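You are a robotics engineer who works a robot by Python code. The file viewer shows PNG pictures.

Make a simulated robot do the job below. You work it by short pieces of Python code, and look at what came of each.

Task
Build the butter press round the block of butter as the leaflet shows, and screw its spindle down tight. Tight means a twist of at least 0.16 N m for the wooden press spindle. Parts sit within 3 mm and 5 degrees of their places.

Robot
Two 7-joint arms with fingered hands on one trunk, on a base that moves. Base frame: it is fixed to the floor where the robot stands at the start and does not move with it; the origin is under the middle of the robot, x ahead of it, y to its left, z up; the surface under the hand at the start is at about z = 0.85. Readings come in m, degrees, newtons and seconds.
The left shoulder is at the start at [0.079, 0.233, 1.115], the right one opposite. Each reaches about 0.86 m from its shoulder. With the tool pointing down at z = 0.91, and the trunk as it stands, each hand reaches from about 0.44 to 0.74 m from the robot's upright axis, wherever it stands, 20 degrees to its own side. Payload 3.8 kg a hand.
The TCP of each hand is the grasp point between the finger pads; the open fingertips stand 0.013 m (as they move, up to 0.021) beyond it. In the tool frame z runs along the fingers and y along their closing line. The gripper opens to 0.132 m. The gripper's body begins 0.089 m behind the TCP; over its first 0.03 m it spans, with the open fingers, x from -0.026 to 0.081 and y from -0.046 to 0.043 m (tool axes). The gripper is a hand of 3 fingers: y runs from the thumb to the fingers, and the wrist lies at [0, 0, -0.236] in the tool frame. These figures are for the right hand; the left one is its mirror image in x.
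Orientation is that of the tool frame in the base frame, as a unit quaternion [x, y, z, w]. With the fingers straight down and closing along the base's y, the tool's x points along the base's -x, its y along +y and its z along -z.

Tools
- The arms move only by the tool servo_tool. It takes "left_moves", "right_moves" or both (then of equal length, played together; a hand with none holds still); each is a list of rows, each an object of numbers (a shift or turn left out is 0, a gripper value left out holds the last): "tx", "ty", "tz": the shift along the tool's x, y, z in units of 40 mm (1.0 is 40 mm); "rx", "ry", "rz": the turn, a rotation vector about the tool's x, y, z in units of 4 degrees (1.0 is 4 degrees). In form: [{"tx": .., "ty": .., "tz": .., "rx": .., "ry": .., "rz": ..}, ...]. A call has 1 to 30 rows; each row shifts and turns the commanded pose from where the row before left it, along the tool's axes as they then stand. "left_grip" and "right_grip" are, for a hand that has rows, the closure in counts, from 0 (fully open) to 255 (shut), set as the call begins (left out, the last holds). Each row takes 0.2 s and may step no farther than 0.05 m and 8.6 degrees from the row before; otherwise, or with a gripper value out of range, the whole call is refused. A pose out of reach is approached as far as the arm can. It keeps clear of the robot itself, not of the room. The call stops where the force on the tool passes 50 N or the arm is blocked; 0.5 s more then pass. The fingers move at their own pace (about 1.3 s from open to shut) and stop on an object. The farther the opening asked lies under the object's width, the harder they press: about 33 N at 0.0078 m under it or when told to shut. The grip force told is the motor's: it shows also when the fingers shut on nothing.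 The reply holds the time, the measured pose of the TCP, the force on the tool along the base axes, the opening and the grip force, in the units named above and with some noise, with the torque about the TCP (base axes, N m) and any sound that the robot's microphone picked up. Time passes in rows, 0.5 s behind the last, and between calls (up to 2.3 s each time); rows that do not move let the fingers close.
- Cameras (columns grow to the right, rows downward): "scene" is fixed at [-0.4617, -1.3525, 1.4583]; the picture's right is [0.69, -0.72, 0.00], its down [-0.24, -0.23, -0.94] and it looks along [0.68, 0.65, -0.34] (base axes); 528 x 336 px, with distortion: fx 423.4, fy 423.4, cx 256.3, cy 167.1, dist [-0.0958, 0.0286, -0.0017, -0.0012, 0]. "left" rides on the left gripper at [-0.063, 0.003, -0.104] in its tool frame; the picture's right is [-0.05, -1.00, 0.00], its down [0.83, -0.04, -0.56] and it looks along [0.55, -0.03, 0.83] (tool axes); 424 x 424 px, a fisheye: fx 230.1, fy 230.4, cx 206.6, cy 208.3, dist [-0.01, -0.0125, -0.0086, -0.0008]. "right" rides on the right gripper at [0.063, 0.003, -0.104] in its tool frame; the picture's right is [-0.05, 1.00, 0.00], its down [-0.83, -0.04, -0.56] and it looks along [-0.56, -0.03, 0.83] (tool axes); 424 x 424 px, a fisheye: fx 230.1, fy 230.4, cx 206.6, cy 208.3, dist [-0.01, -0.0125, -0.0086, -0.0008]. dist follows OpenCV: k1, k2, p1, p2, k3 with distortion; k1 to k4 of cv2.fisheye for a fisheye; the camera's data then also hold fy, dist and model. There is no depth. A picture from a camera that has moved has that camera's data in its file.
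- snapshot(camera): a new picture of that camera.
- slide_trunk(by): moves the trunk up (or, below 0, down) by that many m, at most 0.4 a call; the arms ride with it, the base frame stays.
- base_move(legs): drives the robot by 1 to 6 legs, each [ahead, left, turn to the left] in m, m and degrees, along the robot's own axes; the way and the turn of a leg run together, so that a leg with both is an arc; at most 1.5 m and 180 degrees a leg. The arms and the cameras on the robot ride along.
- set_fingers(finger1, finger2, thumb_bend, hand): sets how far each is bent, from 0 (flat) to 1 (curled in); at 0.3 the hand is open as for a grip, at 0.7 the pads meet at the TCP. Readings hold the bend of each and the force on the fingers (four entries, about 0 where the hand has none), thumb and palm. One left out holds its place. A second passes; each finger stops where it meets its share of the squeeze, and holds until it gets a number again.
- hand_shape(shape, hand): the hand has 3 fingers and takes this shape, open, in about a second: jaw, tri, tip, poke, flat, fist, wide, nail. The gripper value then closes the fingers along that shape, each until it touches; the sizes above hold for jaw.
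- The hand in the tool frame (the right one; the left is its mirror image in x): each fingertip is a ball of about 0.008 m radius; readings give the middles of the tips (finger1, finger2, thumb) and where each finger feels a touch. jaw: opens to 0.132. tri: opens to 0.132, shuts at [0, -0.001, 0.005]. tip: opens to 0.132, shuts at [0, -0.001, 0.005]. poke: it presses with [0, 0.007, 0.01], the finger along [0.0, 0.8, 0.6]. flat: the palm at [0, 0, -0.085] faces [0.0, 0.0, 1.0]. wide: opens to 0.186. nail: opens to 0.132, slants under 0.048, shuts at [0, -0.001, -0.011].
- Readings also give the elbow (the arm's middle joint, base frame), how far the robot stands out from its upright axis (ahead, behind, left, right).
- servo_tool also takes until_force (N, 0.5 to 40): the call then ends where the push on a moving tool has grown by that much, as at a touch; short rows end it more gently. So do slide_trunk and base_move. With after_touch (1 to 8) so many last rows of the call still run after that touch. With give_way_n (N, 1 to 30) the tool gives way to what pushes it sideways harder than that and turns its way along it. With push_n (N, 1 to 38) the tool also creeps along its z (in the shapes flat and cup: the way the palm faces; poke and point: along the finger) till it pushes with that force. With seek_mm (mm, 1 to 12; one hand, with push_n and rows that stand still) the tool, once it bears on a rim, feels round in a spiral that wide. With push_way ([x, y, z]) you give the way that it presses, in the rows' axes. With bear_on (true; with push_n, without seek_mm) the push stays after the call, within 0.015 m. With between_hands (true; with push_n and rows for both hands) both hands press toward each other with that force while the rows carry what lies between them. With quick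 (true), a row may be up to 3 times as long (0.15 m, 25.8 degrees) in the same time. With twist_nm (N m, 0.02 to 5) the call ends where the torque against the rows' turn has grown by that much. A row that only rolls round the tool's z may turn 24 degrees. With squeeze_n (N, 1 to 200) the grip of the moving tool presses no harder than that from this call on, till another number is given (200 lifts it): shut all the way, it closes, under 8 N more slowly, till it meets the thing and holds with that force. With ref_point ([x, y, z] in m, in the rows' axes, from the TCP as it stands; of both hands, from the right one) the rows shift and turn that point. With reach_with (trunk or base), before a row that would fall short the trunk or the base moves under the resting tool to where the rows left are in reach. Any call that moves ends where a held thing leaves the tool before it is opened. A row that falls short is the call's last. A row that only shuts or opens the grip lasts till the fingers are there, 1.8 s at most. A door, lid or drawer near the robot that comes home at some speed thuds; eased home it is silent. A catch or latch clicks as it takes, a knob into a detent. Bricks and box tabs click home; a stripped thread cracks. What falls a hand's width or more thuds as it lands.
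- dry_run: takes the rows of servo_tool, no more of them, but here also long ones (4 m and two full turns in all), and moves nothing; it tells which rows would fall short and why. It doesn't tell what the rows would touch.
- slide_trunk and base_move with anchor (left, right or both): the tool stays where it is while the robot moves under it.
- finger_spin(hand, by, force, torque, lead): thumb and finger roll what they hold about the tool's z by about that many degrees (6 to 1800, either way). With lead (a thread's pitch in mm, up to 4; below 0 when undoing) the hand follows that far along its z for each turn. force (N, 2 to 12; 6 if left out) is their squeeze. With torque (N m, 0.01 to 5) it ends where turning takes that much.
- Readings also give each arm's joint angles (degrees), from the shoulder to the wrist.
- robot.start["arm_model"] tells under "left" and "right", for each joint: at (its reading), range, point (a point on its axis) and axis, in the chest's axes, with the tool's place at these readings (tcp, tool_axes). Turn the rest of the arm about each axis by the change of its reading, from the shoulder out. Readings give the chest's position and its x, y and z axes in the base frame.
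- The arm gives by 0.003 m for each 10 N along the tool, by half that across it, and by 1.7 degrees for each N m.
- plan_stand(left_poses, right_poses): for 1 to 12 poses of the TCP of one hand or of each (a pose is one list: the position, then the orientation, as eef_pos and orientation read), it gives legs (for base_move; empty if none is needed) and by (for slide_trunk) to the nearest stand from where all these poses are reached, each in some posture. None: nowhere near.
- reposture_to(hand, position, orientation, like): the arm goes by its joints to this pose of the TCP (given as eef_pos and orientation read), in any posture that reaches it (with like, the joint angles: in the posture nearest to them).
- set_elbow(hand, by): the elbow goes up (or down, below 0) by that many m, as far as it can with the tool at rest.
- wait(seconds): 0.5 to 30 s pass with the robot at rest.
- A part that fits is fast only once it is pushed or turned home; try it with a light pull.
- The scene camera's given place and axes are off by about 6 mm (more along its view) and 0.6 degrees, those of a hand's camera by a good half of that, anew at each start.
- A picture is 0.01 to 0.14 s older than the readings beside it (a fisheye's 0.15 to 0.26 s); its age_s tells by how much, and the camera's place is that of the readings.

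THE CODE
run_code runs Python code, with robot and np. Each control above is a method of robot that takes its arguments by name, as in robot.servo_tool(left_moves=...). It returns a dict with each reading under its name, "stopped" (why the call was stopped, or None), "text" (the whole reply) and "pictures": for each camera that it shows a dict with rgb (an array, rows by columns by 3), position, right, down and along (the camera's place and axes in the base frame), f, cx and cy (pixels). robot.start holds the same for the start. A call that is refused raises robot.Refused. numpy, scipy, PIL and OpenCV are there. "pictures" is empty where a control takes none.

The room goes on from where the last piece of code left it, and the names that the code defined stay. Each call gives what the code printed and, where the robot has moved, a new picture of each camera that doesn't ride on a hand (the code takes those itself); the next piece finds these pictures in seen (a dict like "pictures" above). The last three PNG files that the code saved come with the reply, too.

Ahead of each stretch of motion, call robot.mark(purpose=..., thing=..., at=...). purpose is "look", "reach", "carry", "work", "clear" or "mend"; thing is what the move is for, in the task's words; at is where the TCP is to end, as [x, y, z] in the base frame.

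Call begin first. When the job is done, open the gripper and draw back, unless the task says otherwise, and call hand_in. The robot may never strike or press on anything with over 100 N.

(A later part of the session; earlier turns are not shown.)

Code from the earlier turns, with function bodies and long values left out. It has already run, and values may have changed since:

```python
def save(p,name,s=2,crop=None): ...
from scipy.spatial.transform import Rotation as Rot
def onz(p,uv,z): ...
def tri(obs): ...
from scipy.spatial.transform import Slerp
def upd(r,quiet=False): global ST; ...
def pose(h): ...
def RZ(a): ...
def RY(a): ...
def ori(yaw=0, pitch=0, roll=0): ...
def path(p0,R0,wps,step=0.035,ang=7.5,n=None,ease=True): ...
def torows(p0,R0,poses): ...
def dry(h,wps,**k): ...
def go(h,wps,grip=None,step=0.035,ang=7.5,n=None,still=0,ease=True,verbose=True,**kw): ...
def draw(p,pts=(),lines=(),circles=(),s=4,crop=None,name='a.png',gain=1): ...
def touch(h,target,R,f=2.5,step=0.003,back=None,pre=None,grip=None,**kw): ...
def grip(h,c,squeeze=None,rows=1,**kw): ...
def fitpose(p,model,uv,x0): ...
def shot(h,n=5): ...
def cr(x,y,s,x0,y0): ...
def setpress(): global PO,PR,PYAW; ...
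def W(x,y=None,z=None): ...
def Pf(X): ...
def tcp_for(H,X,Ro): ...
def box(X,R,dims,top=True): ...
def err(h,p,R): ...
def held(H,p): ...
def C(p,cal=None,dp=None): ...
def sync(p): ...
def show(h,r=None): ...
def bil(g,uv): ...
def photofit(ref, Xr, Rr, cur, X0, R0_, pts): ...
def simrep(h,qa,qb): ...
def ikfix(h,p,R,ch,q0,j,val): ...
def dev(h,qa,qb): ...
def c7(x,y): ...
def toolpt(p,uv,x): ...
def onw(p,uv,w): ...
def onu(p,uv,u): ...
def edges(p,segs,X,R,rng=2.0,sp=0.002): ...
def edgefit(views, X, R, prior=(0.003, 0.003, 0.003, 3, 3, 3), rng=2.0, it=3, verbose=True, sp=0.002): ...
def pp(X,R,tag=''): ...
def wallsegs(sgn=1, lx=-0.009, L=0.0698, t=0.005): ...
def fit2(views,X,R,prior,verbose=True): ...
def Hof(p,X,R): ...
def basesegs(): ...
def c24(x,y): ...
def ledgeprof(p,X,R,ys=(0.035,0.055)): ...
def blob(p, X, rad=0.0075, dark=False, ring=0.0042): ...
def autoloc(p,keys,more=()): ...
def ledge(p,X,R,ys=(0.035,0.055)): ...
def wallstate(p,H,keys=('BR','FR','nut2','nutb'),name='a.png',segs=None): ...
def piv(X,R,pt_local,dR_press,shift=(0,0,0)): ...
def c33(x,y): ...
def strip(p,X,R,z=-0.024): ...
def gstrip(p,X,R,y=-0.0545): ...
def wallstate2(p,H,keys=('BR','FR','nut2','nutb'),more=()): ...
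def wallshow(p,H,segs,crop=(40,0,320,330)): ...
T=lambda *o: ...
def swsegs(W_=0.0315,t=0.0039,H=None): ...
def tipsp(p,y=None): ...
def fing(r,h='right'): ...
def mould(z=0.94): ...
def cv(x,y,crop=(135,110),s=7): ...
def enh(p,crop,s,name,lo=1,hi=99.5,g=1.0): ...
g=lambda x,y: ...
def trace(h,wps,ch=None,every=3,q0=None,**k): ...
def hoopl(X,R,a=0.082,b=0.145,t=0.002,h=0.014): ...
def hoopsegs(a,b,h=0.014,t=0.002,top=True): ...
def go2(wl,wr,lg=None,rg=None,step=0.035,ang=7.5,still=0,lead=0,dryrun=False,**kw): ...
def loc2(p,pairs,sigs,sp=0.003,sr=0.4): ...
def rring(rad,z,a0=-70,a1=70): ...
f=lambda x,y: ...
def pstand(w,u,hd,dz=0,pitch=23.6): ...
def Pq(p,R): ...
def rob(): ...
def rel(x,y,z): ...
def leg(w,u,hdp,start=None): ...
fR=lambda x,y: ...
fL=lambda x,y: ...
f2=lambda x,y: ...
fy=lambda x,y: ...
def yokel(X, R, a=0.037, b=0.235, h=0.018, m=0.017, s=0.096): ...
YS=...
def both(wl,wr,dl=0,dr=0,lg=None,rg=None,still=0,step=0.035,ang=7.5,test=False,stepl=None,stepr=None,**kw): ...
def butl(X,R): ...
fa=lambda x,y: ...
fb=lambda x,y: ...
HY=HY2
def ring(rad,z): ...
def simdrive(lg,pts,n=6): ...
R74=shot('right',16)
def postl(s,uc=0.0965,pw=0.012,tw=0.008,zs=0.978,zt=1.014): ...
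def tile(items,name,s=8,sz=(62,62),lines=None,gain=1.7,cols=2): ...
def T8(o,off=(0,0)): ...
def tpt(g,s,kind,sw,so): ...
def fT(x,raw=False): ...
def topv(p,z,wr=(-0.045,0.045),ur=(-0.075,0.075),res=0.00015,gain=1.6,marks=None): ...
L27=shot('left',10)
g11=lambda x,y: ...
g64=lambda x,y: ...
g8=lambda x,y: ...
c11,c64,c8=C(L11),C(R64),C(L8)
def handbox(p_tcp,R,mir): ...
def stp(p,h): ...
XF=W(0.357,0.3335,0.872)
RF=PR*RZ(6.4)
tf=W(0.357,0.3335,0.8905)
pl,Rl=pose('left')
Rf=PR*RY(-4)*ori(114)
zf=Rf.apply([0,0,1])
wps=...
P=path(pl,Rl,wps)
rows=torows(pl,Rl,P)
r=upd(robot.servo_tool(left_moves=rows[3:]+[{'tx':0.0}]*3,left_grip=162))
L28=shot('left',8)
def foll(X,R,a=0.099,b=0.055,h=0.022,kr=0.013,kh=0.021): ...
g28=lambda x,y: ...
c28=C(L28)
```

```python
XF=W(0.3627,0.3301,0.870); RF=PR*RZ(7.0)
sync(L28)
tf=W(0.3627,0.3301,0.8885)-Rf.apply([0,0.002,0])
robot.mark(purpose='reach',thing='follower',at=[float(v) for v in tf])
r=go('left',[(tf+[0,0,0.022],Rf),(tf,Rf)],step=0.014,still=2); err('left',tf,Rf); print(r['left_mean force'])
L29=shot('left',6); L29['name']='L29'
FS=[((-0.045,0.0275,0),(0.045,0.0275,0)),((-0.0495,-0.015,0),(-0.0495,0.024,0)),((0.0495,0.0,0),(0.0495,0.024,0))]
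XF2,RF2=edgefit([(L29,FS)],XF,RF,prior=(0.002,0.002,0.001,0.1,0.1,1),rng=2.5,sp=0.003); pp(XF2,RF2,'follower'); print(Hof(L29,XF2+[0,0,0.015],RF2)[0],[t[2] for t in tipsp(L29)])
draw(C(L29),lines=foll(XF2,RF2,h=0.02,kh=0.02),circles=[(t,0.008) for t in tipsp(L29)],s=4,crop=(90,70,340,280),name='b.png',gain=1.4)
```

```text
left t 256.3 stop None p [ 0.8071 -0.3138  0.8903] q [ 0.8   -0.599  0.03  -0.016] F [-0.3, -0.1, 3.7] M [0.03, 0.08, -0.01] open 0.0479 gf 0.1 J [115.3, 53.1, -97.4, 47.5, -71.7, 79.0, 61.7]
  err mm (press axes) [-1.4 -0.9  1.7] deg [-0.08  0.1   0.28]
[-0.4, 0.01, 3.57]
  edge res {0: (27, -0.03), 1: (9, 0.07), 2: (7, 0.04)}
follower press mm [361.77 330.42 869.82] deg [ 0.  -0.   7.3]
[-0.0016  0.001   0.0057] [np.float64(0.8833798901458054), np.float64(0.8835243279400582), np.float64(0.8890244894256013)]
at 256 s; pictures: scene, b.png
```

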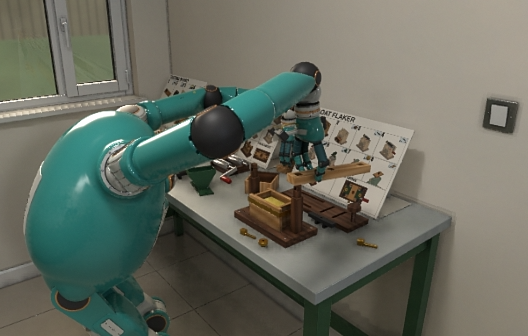

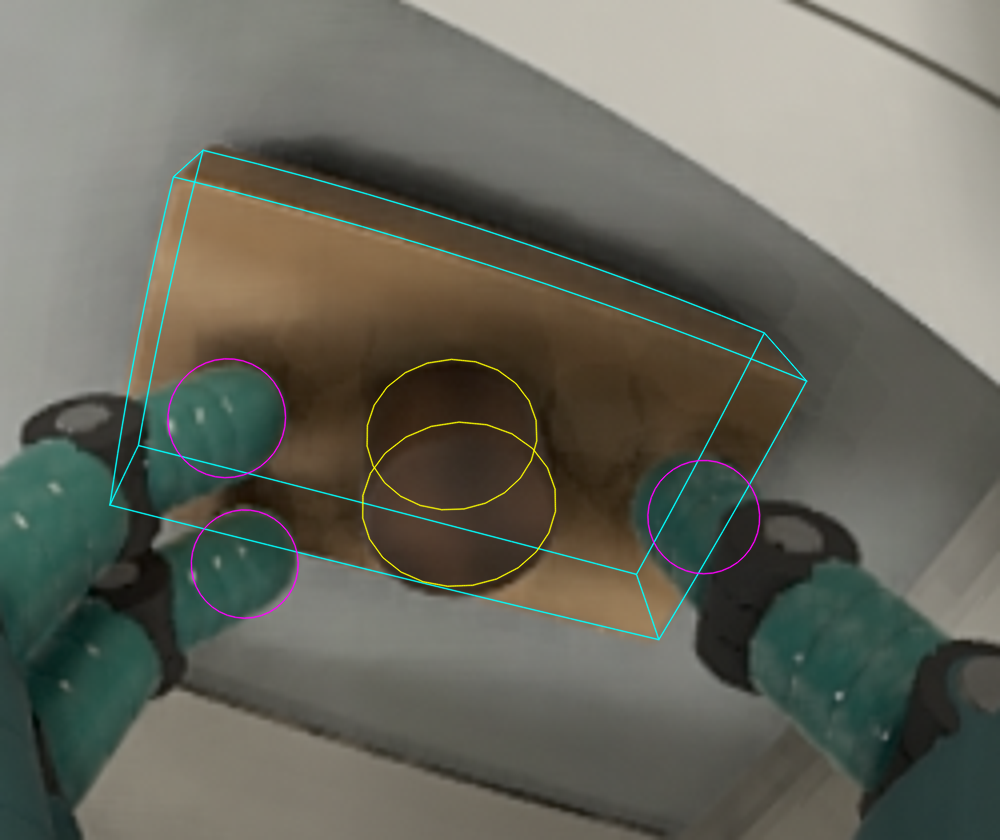

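```python
print(r['left_finger forces'],r.get('left_touch'))
pl,Rl=pose('left')
r=go('left',[(pl+[0,0,0.0006]+Rl.apply([-0.001,-0.0005,0]),Rl)],n=1,ease=False)
r=grip('left',255,squeeze=22); print(r.get('left_touch'),r['left_mean force'] if 'left_mean force' in r else '')
L30=shot('left',8); L30['name']='L30'
save(L30,'a.png',s=5,crop=(110,85,320,260))
XF3,RF3=edgefit([(L30,FS)],XF2,RF2,prior=(0.002,0.002,0.001,0.1,0.1,2),rng=3,sp=0.003); pp(XF3,RF3,'follower')
draw(C(L30),lines=foll(XF3,RF3,h=0.02,kh=0.02),circles=[(t,0.008) for t in tipsp(L30)],s=5,crop=(110,85,320,260),name='b.png',gain=1.4); print([t[2] for t in tipsp(L30)])
```

```text
[3.9, 0.3, 0.0, 0.0, 0.1, 0.0] [[-0.0157, 0.0318, 0.0139], None, None]
left t 257.0 stop None p [ 0.8072 -0.3133  0.8916] q [ 0.8   -0.599  0.031 -0.015] F [0.2, -1.0, 3.4] M [-0.02, 0.1, 0.06] open 0.0475 gf 0.0 J [115.3, 53.3, -97.4, 47.6, -71.7, 79.0, 61.7]
left t 258.5 stop None p [ 0.8072 -0.3131  0.8895] q [ 0.8   -0.599  0.031 -0.016] F [-0.5, 0.2, 1.0] M [0.01, -0.01, 0.01] open 0.0199 gf 0.0 J [115.3, 53.4, -97.5, 47.9, -71.8, 78.9, 61.7]
  tips [[-0.0121, 0.0151, 0.0049], [0.0117, 0.014, 0.005], [0.0001, -0.0234, 0.0041]] ff [1.6, 0.2, 0.0, 0.0, 0.4, 0.0]
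[[-0.0133, 0.014, 0.0119], None, [-0.0005, -0.0141, 0.0043]] [-0.32, -0.5, 2.46]
  edge res {0: (25, -0.0), 1: (5, -0.12), 2: (7, -0.0)}
follower press mm [361.87 332.94 872.04] deg [0.   0.   6.55]
[np.float64(0.8825982473802243), np.float64(0.8832611951538473), np.float64(0.8861655158710086)]
at 258 s; pictures: scene, a.png, b.png
```

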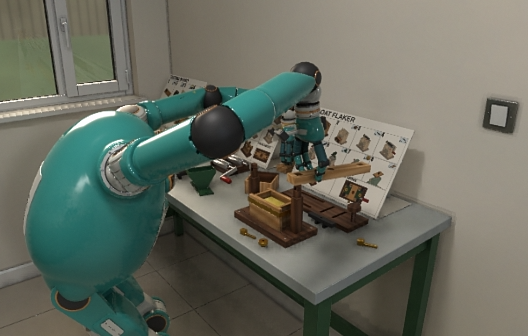

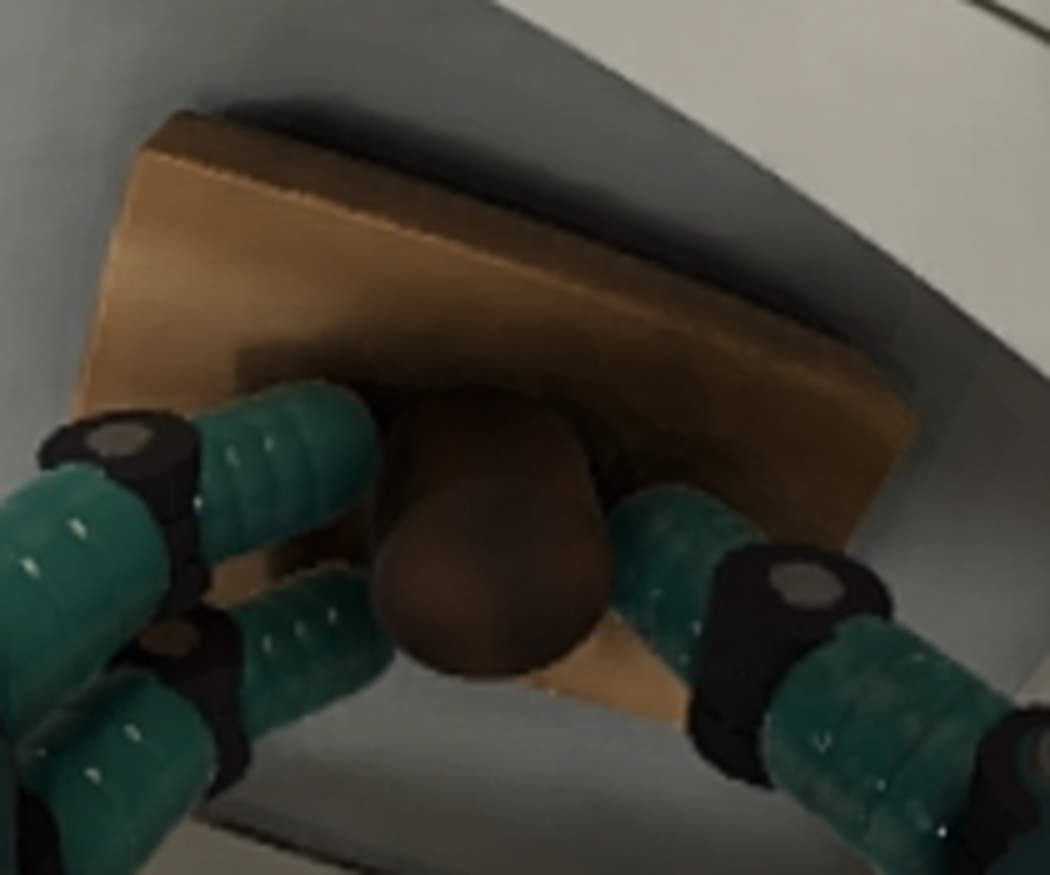

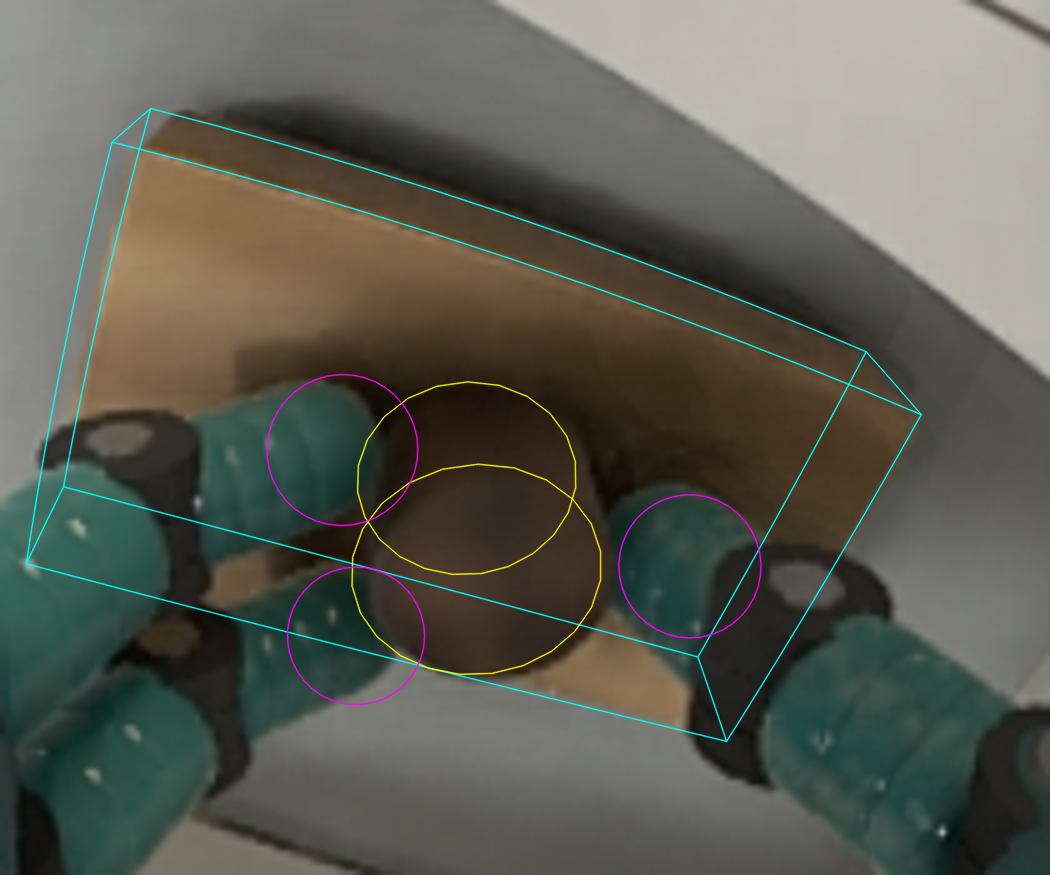

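```python
r=upd(robot.wait(seconds=0.5)); show('left',r); print(r['left_finger forces'],r.get('left_touch'),r['left_fingertips'],r['left_bend'],r['left_mean force'])
```

```text
left t 259.0 stop None p [ 0.8077 -0.313   0.8891] q [ 0.8   -0.599  0.031 -0.016] F [0.6, 0.1, 1.0] M [-0.01, 0.04, -0.04] open 0.0175 gf 15.5 J [115.2, 53.4, -97.5, 47.9, -71.8, 78.9, 61.7]
[5.7, 4.4, 0.0, 0.1, 8.7, 0.0] [[-0.0098, 0.0103, 0.007], [0.0072, 0.0064, 0.0049], [-0.0012, -0.0152, 0.0037]] [[-0.0127, 0.0145, 0.0055], [0.0123, 0.01, 0.0054], [0.0002, -0.0207, 0.0036]] [0.66, 0.69, 0.62] [-0.29, -0.26, 0.72]
at 259 s; pictures: scene
```

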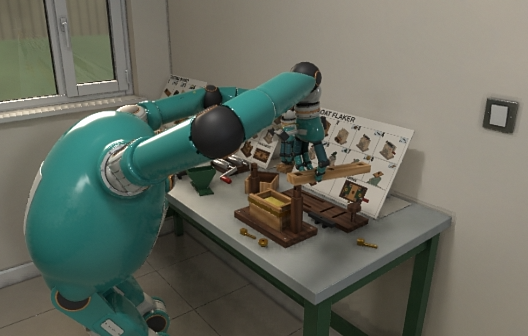

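```python
pl,Rl=pose('left')
robot.mark(purpose='carry',thing='follower',at=[float(v) for v in W(0,0,0.961)])
r=go('left',[(pl+PR.apply([-0.002,0,0.02]),Rl)],n=3,ease=False,still=3); print(r['left_finger forces'],r.get('left_touch'),r['left_fingertips'],r['left_bend'],r['left_mean force'])
L31=shot('left',8); L31['name']='L31'
save(L31,'a.png',s=5,crop=(110,85,320,260))
```

```text
left t 260.5 stop None p [ 0.8047 -0.3128  0.9109] q [ 0.8   -0.599  0.031 -0.016] F [0.0, 0.7, -0.8] M [-0.01, -0.02, 0.0] open 0.0171 gf 21.7 J [117.2, 54.5, -97.2, 49.1, -71.8, 80.8, 62.3]
[12.5, 9.9, 0.0, 0.1, 19.3, 0.0] [[-0.0087, 0.0101, 0.0049], [0.0075, 0.0058, 0.0049], [-0.0007, -0.0136, 0.0031]] [[-0.0121, 0.0139, 0.0048], [0.0119, 0.0085, 0.0052], [0.0003, -0.0199, 0.003]] [0.66, 0.7, 0.63] [-0.06, -0.15, -0.91]
at 261 s; pictures: scene, a.png
```

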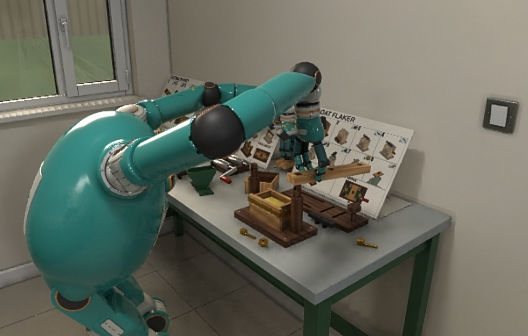

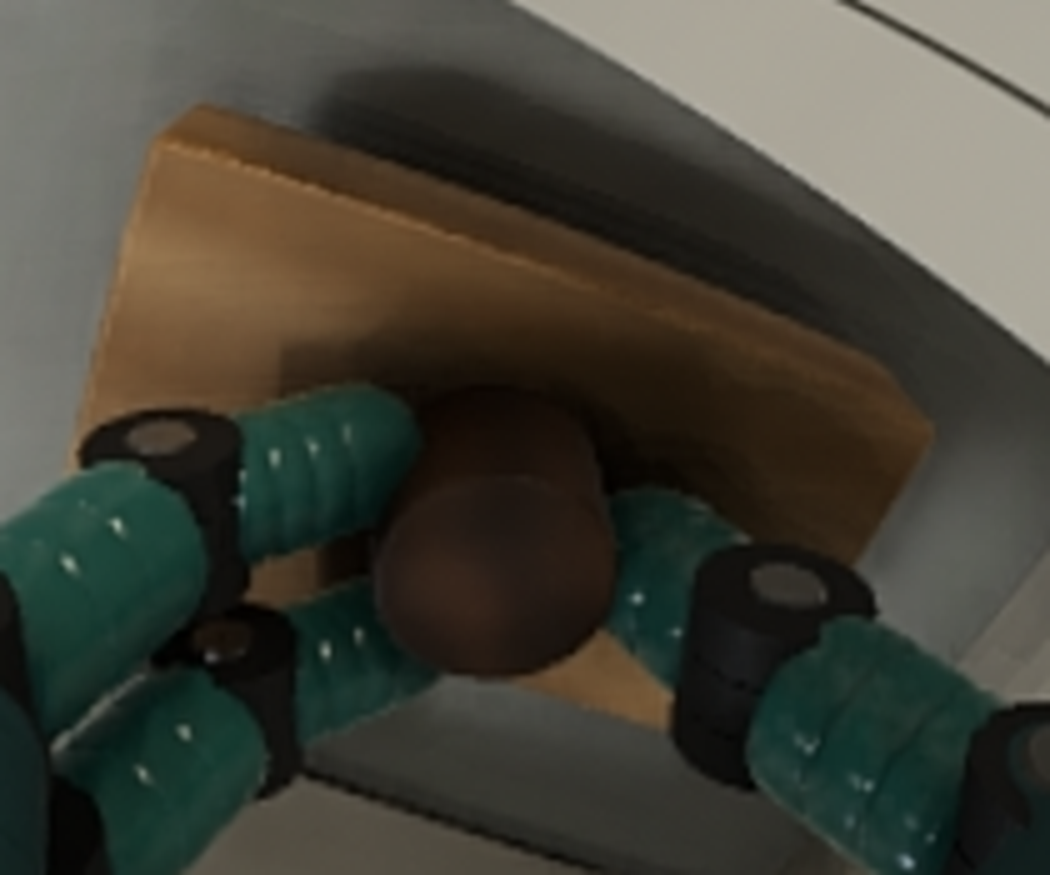

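```python
f31=lambda x,y: cr(x,y,5,110,85)
FA,FB,FH=0.0975,0.0545,0.022
FS=[((-0.044,FB/2,0),(0.044,FB/2,0)),((-FA/2,-0.012,0),(-FA/2,0.024,0)),((FA/2,0.002,0),(FA/2,0.024,0)),((-0.044,FB/2,-FH),(0.044,FB/2,-FH)),((0.02,-FB/2,0),(0.035,-FB/2,0))]
model=np.array([[-FA/2,FB/2,0],[-FA/2,FB/2,-FH],[FA/2,FB/2,0],[FA/2,FB/2,-FH],[0,0,0.02]])
uv=[f31(160,140),f31(205,103),f31(935,428),f31(872,358),f31(495,575)]
X0=XF+[0,0,0.022]
x,res=fitpose(C(L31),model,uv,np.r_[X0,RF.as_rotvec()]); print(np.round(res,1)); pp(x[:3],Rot.from_rotvec(x[3:]))
Xf_,Rf_=edgefit([(L31,FS)],x[:3],Rot.from_rotvec(x[3:]),prior=(0.002,0.002,0.002,1,1,1),rng=1.5,sp=0.003); pp(Xf_,Rf_)
HF=Hof(L31,Xf_,Rf_); print(HF[0])
draw(C(L31),lines=foll(Xf_,Rf_,a=FA,b=FB,h=FH,kh=0.02),s=5,crop=(110,85,320,260),name='b.png',gain=1.4)
```

```text
[ 0.2  0.2 -0.7 -0.1 -0.8  0.4  0.9  0.1  0.3 -0.5]
 press mm [361.64 334.16 889.71] deg [ 1.61 -1.63  5.27]
  edge res {0: (23, -0.0), 1: (13, 0.06), 2: (6, -0.06), 3: (30, -0.0), 4: (6, -0.01)}
 press mm [360.51 334.66 891.89] deg [ 1.3  -2.6   5.17]
[-0.0024 -0.0005  0.0176]
at 261 s; pictures: b.png
```

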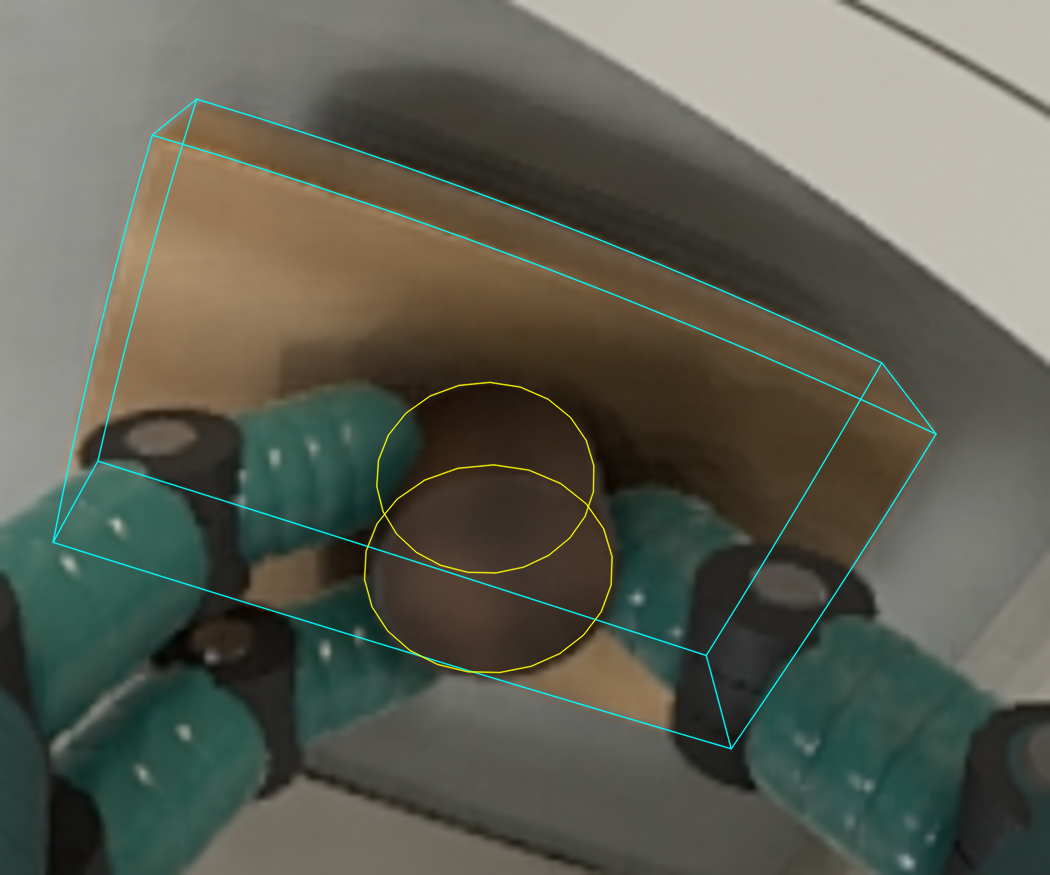

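```python
HF=Hof(L31,Xf_,PR*Rot.from_euler('xyz',[0.7,-1.3,5.2],degrees=True))
th,Rh=tcp_for(HF,W(-0.0008,0.0,0.973),PR*RZ(-90))
pl,Rl=pose('left'); sl=Slerp([0,1],Rot.concatenate([Rl,Rh]))
wps=[(W(0.345,0.332,0.955),Rl),(W(0.29,0.31,1.01),sl(0.08)),(W(0.18,0.16,1.03),sl(0.5)),(W(0.06,0.02,1.02),sl(0.95)),(th+PR.apply([0.006,0,0.012]),Rh),(th,Rh)]
dry('left',wps,step=0.03)
r=go('left',wps,step=0.03,still=4); err('left',th,Rh); print(r['left_finger forces'],r['left_fingertips'])
L32=shot('left',8); L32['name']='L32'; R78=shot('right',8); R78['name']='R78'; R78['dp']=R74['dp']
X,Rw=held(HF,L32); pp(X,Rw,'follower')
draw(C(L32),lines=foll(X,Rw,a=FA,b=FB,h=FH,kh=0.02)+[(l,(255,255,0)) for l in mould(0.94)],s=2.5,name='a.png',gain=1.2)
draw(C(R78),lines=foll(X,Rw,a=FA,b=FB,h=FH,kh=0.02),s=7,crop=(285,70,424,200),name='b.png',gain=1.2)
```

```text
21 every row is in reach
left fingertips at the last pose, as now bent (base frame): [[0.408, -0.572, 0.986], [0.385, -0.581, 0.987], [0.402, -0.607, 0.989]]
left t 265.6 stop None p [ 0.3982 -0.5884  0.9918] q [-0.096   0.9951 -0.021  -0.014 ] F [-0.6, 0.5, -1.5] M [0.01, -0.01, 0.01] open 0.017 gf 22.2 J [135.1, 23.8, -83.3, 76.3, -67.2, 85.1, 29.9]
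  err mm (press axes) [-1.1  1.1  1.2] deg [-0.04 -0.05 -0.11]
[12.7, 9.8, 0.0, 0.0, 19.0, 0.1] [[-0.0121, 0.0139, 0.0048], [0.0119, 0.0085, 0.0052], [0.0003, -0.0199, 0.003]]
follower press mm [ -2.24   1.9  974.2 ] deg [  0.01   0.01 -90.1 ]
at 266 s; pictures: scene, a.png, b.png
```

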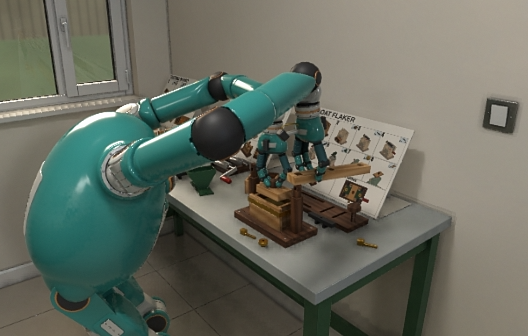

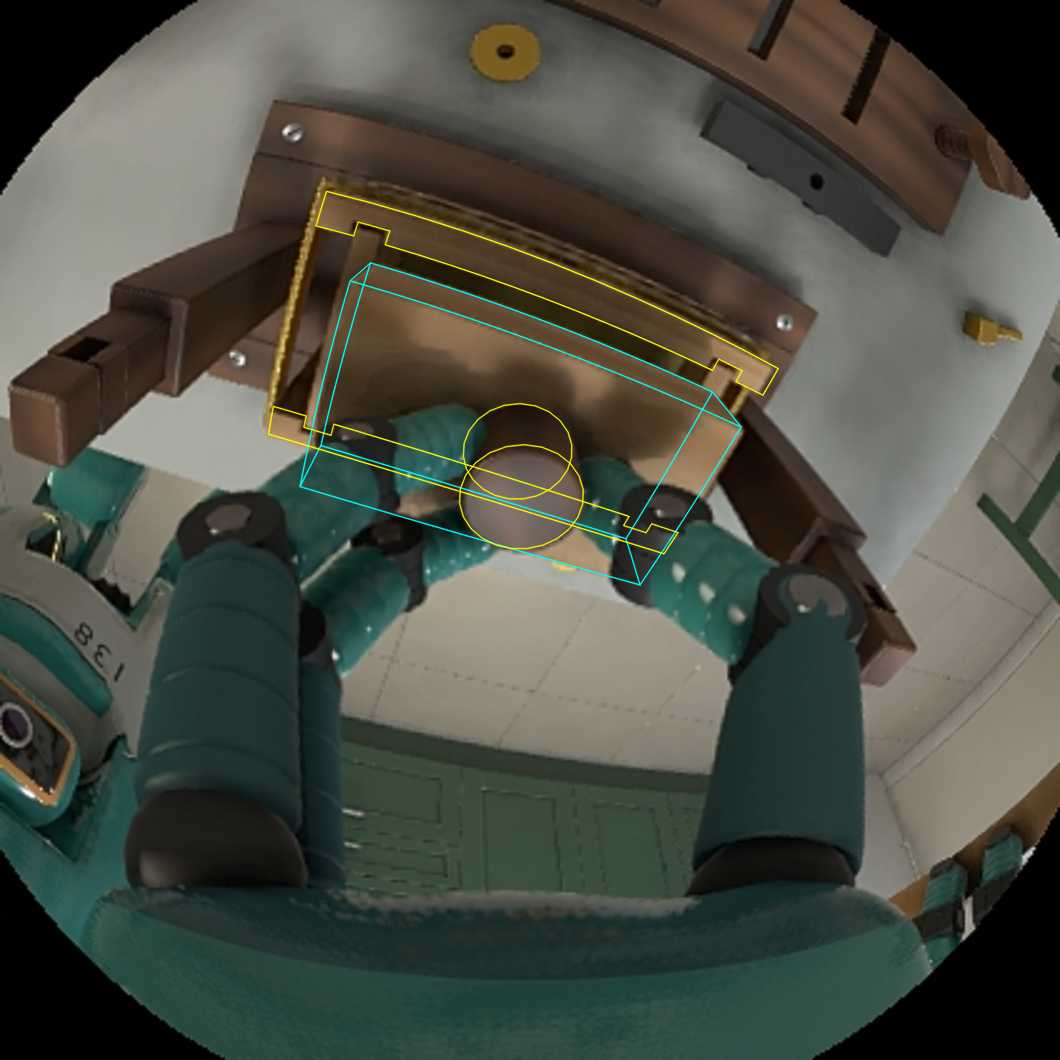

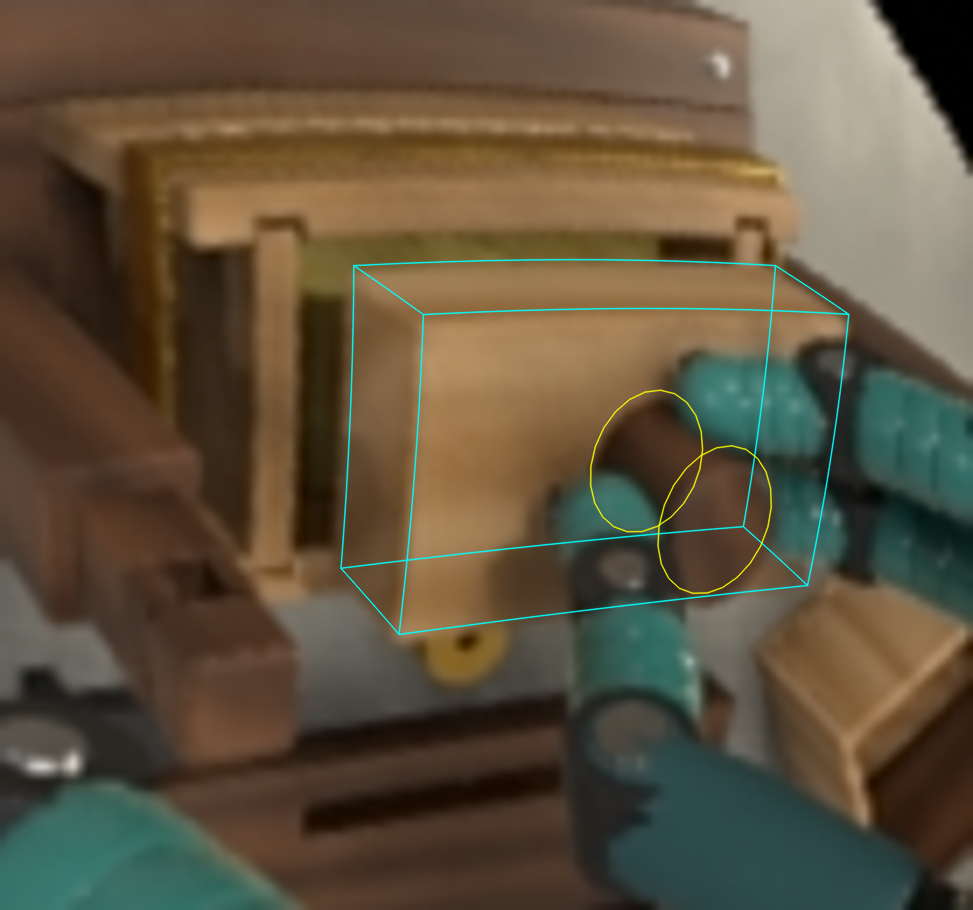

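```python
autoloc(L32,['BL','BR','FL','nut2','bar'])
X,Rw=held(HF,L32)
def fseg(FA,FB,FH):
    sL=[((-0.044,FB/2,0),(0.044,FB/2,0)),((-FA/2,-0.012,0),(-FA/2,0.024,0)),((FA/2,0.002,0),(FA/2,0.024,0)),((-0.044,FB/2,-FH),(0.044,FB/2,-FH)),((0.02,-FB/2,0),(0.035,-FB/2,0))]
    sR=[((-0.03,-FB/2,-FH),(0.044,-FB/2,-FH)),((FA/2,-0.024,-FH),(FA/2,0.02,-FH)),((0.022,FB/2,0),(0.044,FB/2,0)),((FA/2,-0.024,0),(FA/2,0.024,0)),((-FA/2,-FB/2,-0.003),(-FA/2,-FB/2,-0.018)),((FA/2,FB/2,-0.003),(FA/2,FB/2,-0.018))]
    return [(L32,sL),(R78,sR)]
for dims in [(0.0975,0.0545,0.022),(0.098,0.054,0.022),(0.099,0.055,0.022),(0.098,0.054,0.024)]:
    X2,R2=edgefit(fseg(*dims),X,Rw,prior=(0.003,0.003,0.003,2,2,2),rng=2.0,sp=0.003); pp(X2,R2,str(dims)); pp(X2+R2.apply([0,0,-dims[2]]),R2,'   bottom')
X2,R2=edgefit(fseg(0.098,0.054,0.022),X,Rw,prior=(0.003,0.003,0.003,2,2,2),rng=2.0,sp=0.003,verbose=False)
draw(C(L32),lines=foll(X2,R2,a=0.098,b=0.054,h=FH,kh=0.02)[:6]+[(l,(255,255,0)) for l in mould(0.94)],s=4.5,crop=(95,60,325,250),name='a.png',gain=1.5)
draw(C(R78),lines=foll(X2,R2,a=0.098,b=0.054,h=FH,kh=0.02)+[(l,(255,255,0)) for l in mould(0.94)],s=7,crop=(285,70,424,200),name='b.png',gain=1.2)
```

```text
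localize [ 0.66  0.23 -0.07] [-0.07  0.06  0.02] res [ 0.4 -0.3  0.2  0.2 -0.2  0.3 -0.1  0.1 -0.1 -0.2]
  edge res {0: (24, -0.11), 1: (13, 0.25), 2: (6, 0.1), 3: (30, 0.03), 4: (6, -0.32)}
  edge res {0: (25, 0.14), 1: (15, -0.49), 2: (8, 0.04), 3: (17, 0.04), 4: (6, 0.23), 5: (6, 0.06)}
(0.0975, 0.0545, 0.022) press mm [ -2.24   0.45 975.06] deg [  1.3   -0.62 -90.07]
   bottom press mm [ -1.74   0.21 953.07] deg [  1.3   -0.62 -90.07]
  edge res {0: (25, -0.16), 1: (12, 0.04), 2: (5, 0.26), 3: (30, 0.1), 4: (5, -0.85)}
  edge res {0: (25, -0.01), 1: (15, -0.2), 2: (8, 0.13), 3: (17, 0.1), 4: (6, 0.13), 5: (6, -0.0)}
(0.098, 0.054, 0.022) press mm [ -2.18   0.57 974.47] deg [  1.31  -1.41 -89.94]
   bottom press mm [ -1.68   0.03 952.48] deg [  1.31  -1.41 -89.94]
  edge res {0: (25, 0.03), 1: (11, 0.83), 2: (6, -0.3), 3: (30, -0.1), 4: (6, 0.14)}
  edge res {0: (25, 0.2), 1: (14, -0.84), 2: (7, -0.15), 3: (17, -0.08), 5: (6, 0.24)}
(0.099, 0.055, 0.022) press mm [ -2.32   1.48 975.67] deg [  1.54   0.32 -90.21]
   bottom press mm [ -1.73   1.6  953.68] deg [  1.54   0.32 -90.21]
  edge res {0: (25, -0.07), 1: (11, -0.19), 2: (7, 0.8), 3: (30, -0.03), 4: (6, 0.14)}
  edge res {0: (25, 0.22), 1: (15, 0.24), 2: (8, -0.09), 3: (17, -0.04), 4: (6, 0.03), 5: (6, -0.05)}
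(0.098, 0.054, 0.024) press mm [ -1.92   0.34 975.95] deg [  0.21  -0.33 -90.11]
   bottom press mm [ -1.83   0.21 951.95] deg [  0.21  -0.33 -90.11]
at 266 s; pictures: a.png, b.png
```

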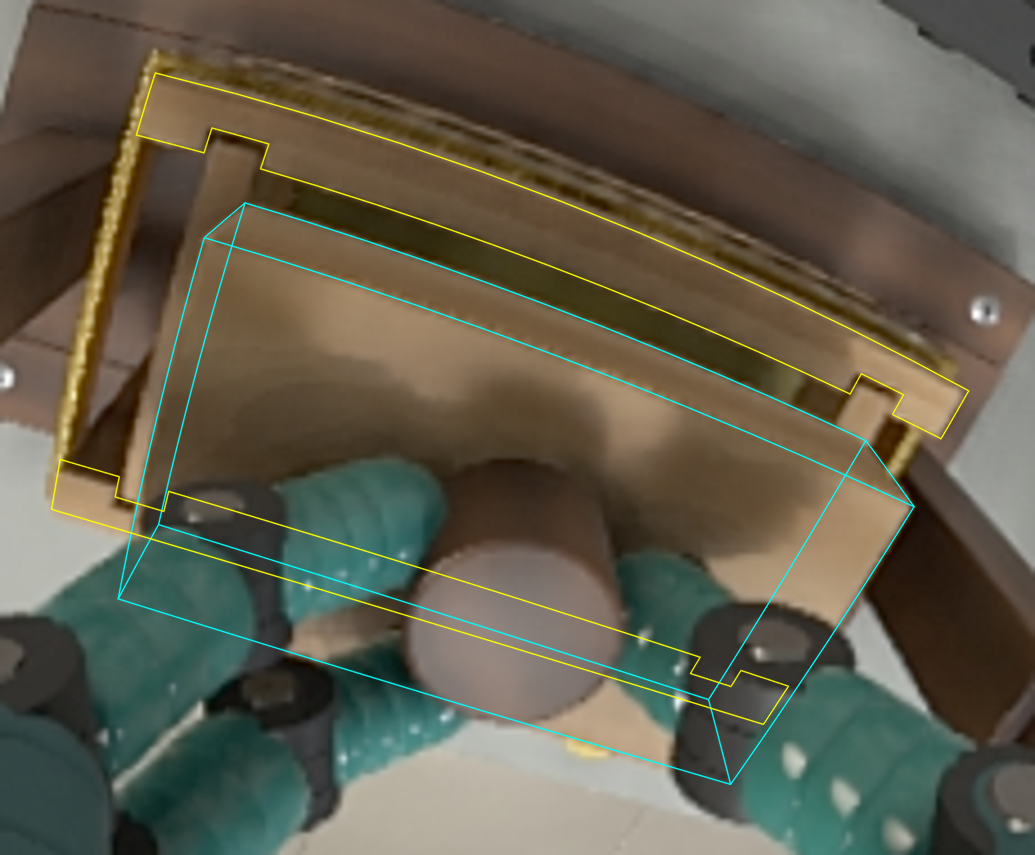

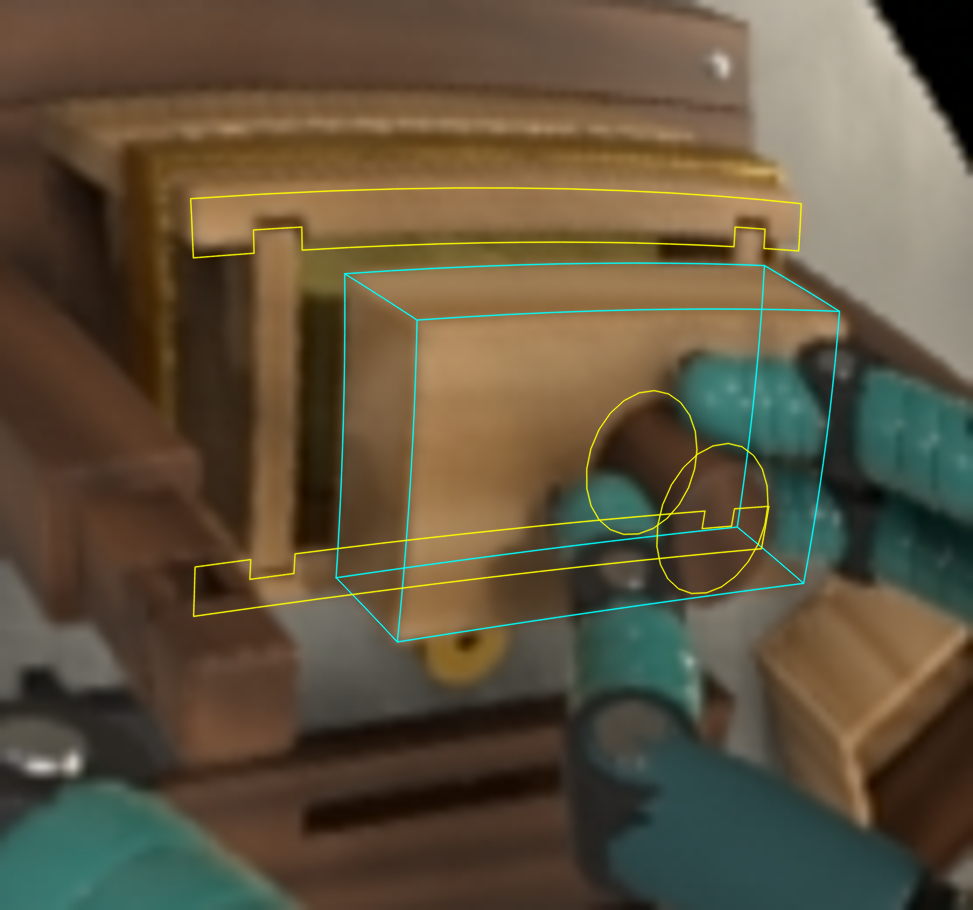

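```python
FA,FB,FH=0.098,0.054,0.024
X2,R2=edgefit(fseg(FA,FB,FH),X,Rw,prior=(0.003,0.003,0.003,2,2,2),rng=2.0,sp=0.003,verbose=False); HF=Hof(L32,X2,R2)
sync(L32); pl,Rl=pose('left')
pa=pl+PR.apply([0.0009,-0.0006,-0.005]); tgt=pa.copy(); tgt[2]=pl[2]-(0.952-0.919)
robot.mark(purpose='carry',thing='follower',at=[float(v) for v in tgt])
r=touch('left',tgt,Rl,f=3.5,step=0.003,pre=[(pa,Rl)]); print(r['left_finger forces'],r['left_fingertips'])
L33=shot('left',8); L33['name']='L33'; R79=shot('right',8); R79['name']='R79'; R79['dp']=R74['dp']
autoloc(L33,['BL','BR','nut2','bar'])
X,Rw=held(HF,L33); pp(X,Rw,'follower')
draw(C(L33),lines=foll(X,Rw,a=FA,b=FB,h=FH,kh=0.02)[:1]+[(l,(255,255,0)) for l in mould(0.94)],s=4,crop=(85,50,345,270),name='a.png',gain=1.5)
draw(C(R79),lines=foll(X,Rw,a=FA,b=FB,h=FH,kh=0.02)[:1],s=7,crop=(285,70,424,200),name='b.png',gain=1.2)
```

```text
left t 268.4 stop stopped in row 11 (left hand): the force on the tool changed by as much as was asked; the commanded pose now lies on the row's line, as far along as the tool got p [ 0.3992 -0.5898  0.9635] q [-0.096   0.9951 -0.021  -0.014 ] F [0.9, -0.5, 0.5] M [0.0, -0.02, 0.03] open 0.0171 gf 21.9 J [132.7, 23.2, -84.7, 77.7, -69.3, 82.6, 30.6]
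  !! ["stopped in row 11 (left hand): the force on the tool changed by as much as was asked; the commanded pose now lies on the row's line, as far along as the tool got"]
[14.8, 9.6, 0.0, 0.0, 21.2, 0.0] [[-0.0121, 0.0139, 0.0048], [0.0119, 0.0085, 0.0052], [0.0003, -0.0199, 0.003]]
localize [ 0.39 -1.06 -0.17] [ 0.06  0.05 -0.  ] res [ 0.1 -0.1  0.1  0.1  0.1  0.1 -0.1 -0.3]
follower press mm [ -0.42  -0.56 945.85] deg [  0.36  -0.21 -90.1 ]
at 268 s; pictures: scene, a.png, b.png
```

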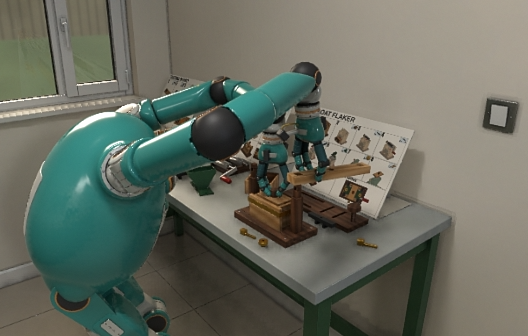

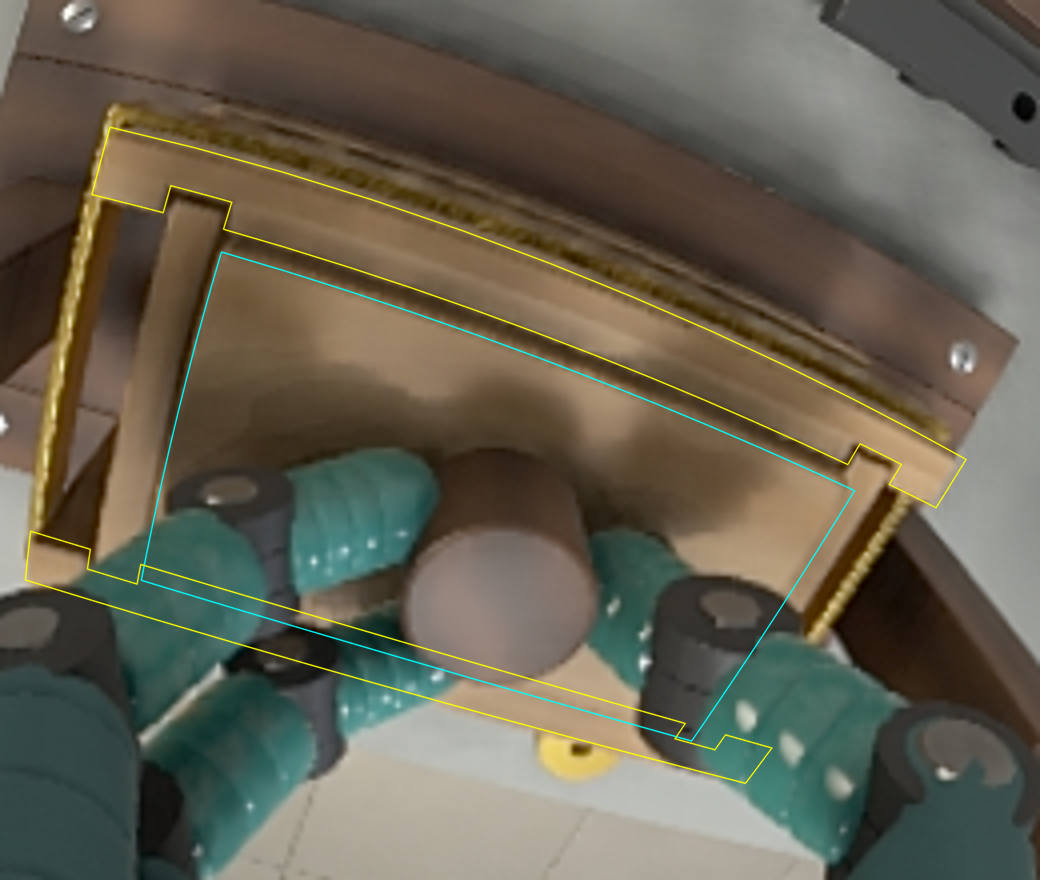

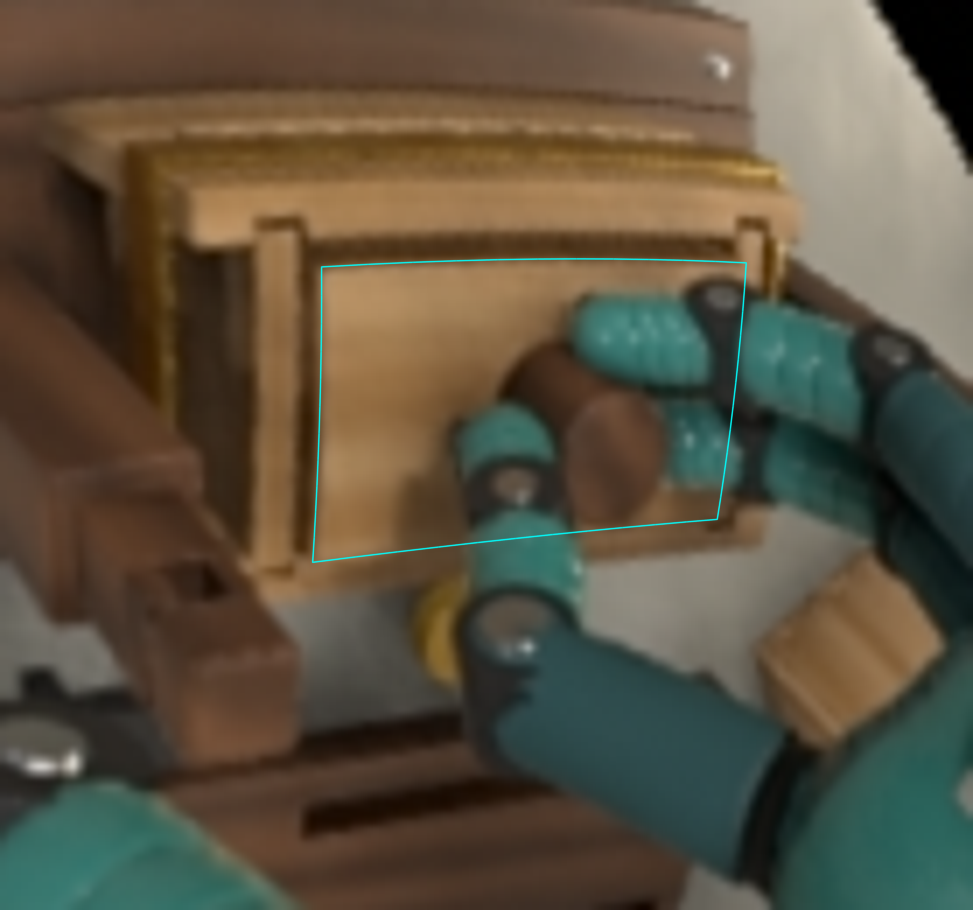

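```python
X,Rw=held(HY,R79)
YS2=[((-0.11,s*0.018,0),(-0.075,s*0.018,0)) for s in(1,-1)]+[((0.0,s*0.018,0),(0.11,s*0.018,0)) for s in(1,-1)]+YS[3:]
X2,R2=edgefit([(R79,YS2)],X,Rw,prior=(0.002,0.002,0.002,1,1,1),rng=1.5,sp=0.003); H2=Hof(R79,X2,R2); print(HY[0],H2[0],(HY[1].inv()*H2[1]).as_euler('xyz',degrees=True)); pp(X2,R2)
ty,Ry=tcp_for(HY,W(0,0,1.050),PR*RZ(90)); print(Pf(ty),(PR.inv()*Ry).as_euler('zyx',degrees=True))
sync(L33); pl,Rl=pose('left'); pr,Rr=pose('right'); sr=Slerp([0,1],Rot.concatenate([Rr,Ry]))
wl=[(pl+[0,0,0.04],Rl),(W(0.035,0.05,1.05),PR*ori(24)),(W(0.10,0.20,1.055),PR*ori(35))]
wr=[(W(-0.02,-0.13,1.085),sr(0.5)),(ty+[0,0,0.02],sr(0.97)),(ty,Ry)]
both(wl,wr,dl=2,dr=6,test=True,still=3)
```

```text
edge res {0: (12, -0.11), 1: (12, 0.01), 2: (37, -0.18), 3: (37, 0.18), 4: (5, -0.19), 5: (3, 0.43), 6: (5, 0.83), 7: (4, -0.69), 8: (5, -0.18), 9: (5, -0.53), 10: (5, 0.05), 11: (5, 0.0)}
[-0.0545  0.0001  0.0076] [-0.0544 -0.0005  0.0081] [0.2715 0.0435 0.1407]
 press mm [  17.3  -196.93 1082.91] deg [ -0.93   2.59 -10.51]
[ 0.0006 -0.055   1.0477] [  89.6906   -1.0349 -169.7011]
0 [-0.003  0.001  0.962] [-0.036 -0.186  1.083] d 0.19
2 [-0.003  0.001  0.978] [-0.036 -0.186  1.083] d 0.19
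4 [0.012 0.018 1.033] [-0.036 -0.186  1.083] d 0.21
6 [0.045 0.068 1.051] [-0.035 -0.182  1.083] d 0.26
8 [0.073 0.125 1.054] [-0.031 -0.168  1.084] d 0.31
10 [0.095 0.185 1.055] [-0.026 -0.152  1.085] d 0.36
12 [0.1   0.2   1.055] [-0.021 -0.134  1.085] d 0.36
14 [0.1   0.2   1.055] [-0.014 -0.11   1.084] d 0.33
16 [0.1   0.2   1.055] [-0.006 -0.08   1.081] d 0.30
18 [0.1   0.2   1.055] [-0.    -0.058  1.073] d 0.28
20 [0.1   0.2   1.055] [ 0.001 -0.055  1.048] d 0.27
22 [0.1   0.2   1.055] [ 0.001 -0.055  1.048] d 0.27
24 every row is in reach
left fingertips at the last pose, as now bent (base frame): [[0.534, -0.387, 1.051], [0.515, -0.403, 1.051], [0.539, -0.423, 1.053]]
right fingertips at the last pose, as now bent (base frame): [[0.371, -0.653, 1.042], [0.374, -0.63, 1.047], [0.419, -0.648, 1.045]]
at 268 s; pictures: scene
```

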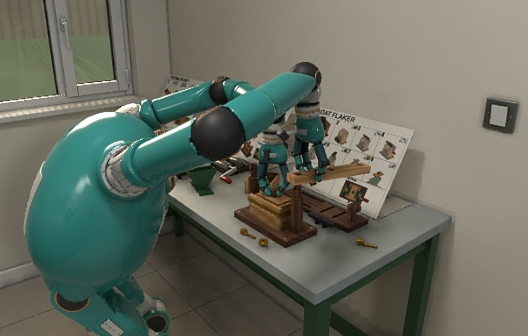

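```python
robot.mark(purpose='carry',thing='yoke',at=[float(v) for v in ty+[0,0,-0.053]])
r=both(wl,wr,dl=2,dr=6,lg=170,still=4); err('right',ty,Ry)
L34=shot('left',8); L34['name']='L34'; R80=shot('right',8); R80['name']='R80'
def postl(s): return [(l,(255,0,255)) for l in box(W(0,s*0.097,1.021),PR,(0.015,0.015,0.043))]
X,Rw=held(HY,R80); pp(X,Rw,'yoke')
draw(C(R80),lines=yokel(X,Rw,a=0.036,s=0.097)+postl(1)+postl(-1),s=2.5,name='a.png',gain=1.2)
draw(C(L34),lines=yokel(X,Rw,a=0.036,s=0.097)+postl(1)+postl(-1),s=2.5,name='b.png',gain=1.2)
```

```text
left t 274.4 stop None p [ 0.531  -0.4057  1.0564] q [-0.2329  0.9725  0.001  -0.002 ] F [1.1, 0.1, -0.3] M [0.03, 0.01, 0.0] open 0.0445 gf 0.1 J [134.4, 57.8, -82.4, 95.1, -64.2, 94.9, 32.4]
right t 274.4 stop None p [ 0.3948 -0.6455  1.049 ] q [-0.6572  0.7482  0.066   0.063 ] F [0.6, 0.2, -0.9] M [-0.04, 0.02, 0.01] open 0.0302 gf 28.0 J [132.9, 75.0, -87.4, 98.9, -56.7, 90.2, 31.9]
  err mm (press axes) [-0.1 -0.4  1.3] deg [ 0.13 -0.05  0.11]
yoke press mm [  -1.     -2.21 1051.73] deg [-0.08 -0.23 90.08]
at 274 s; pictures: scene, a.png, b.png
```

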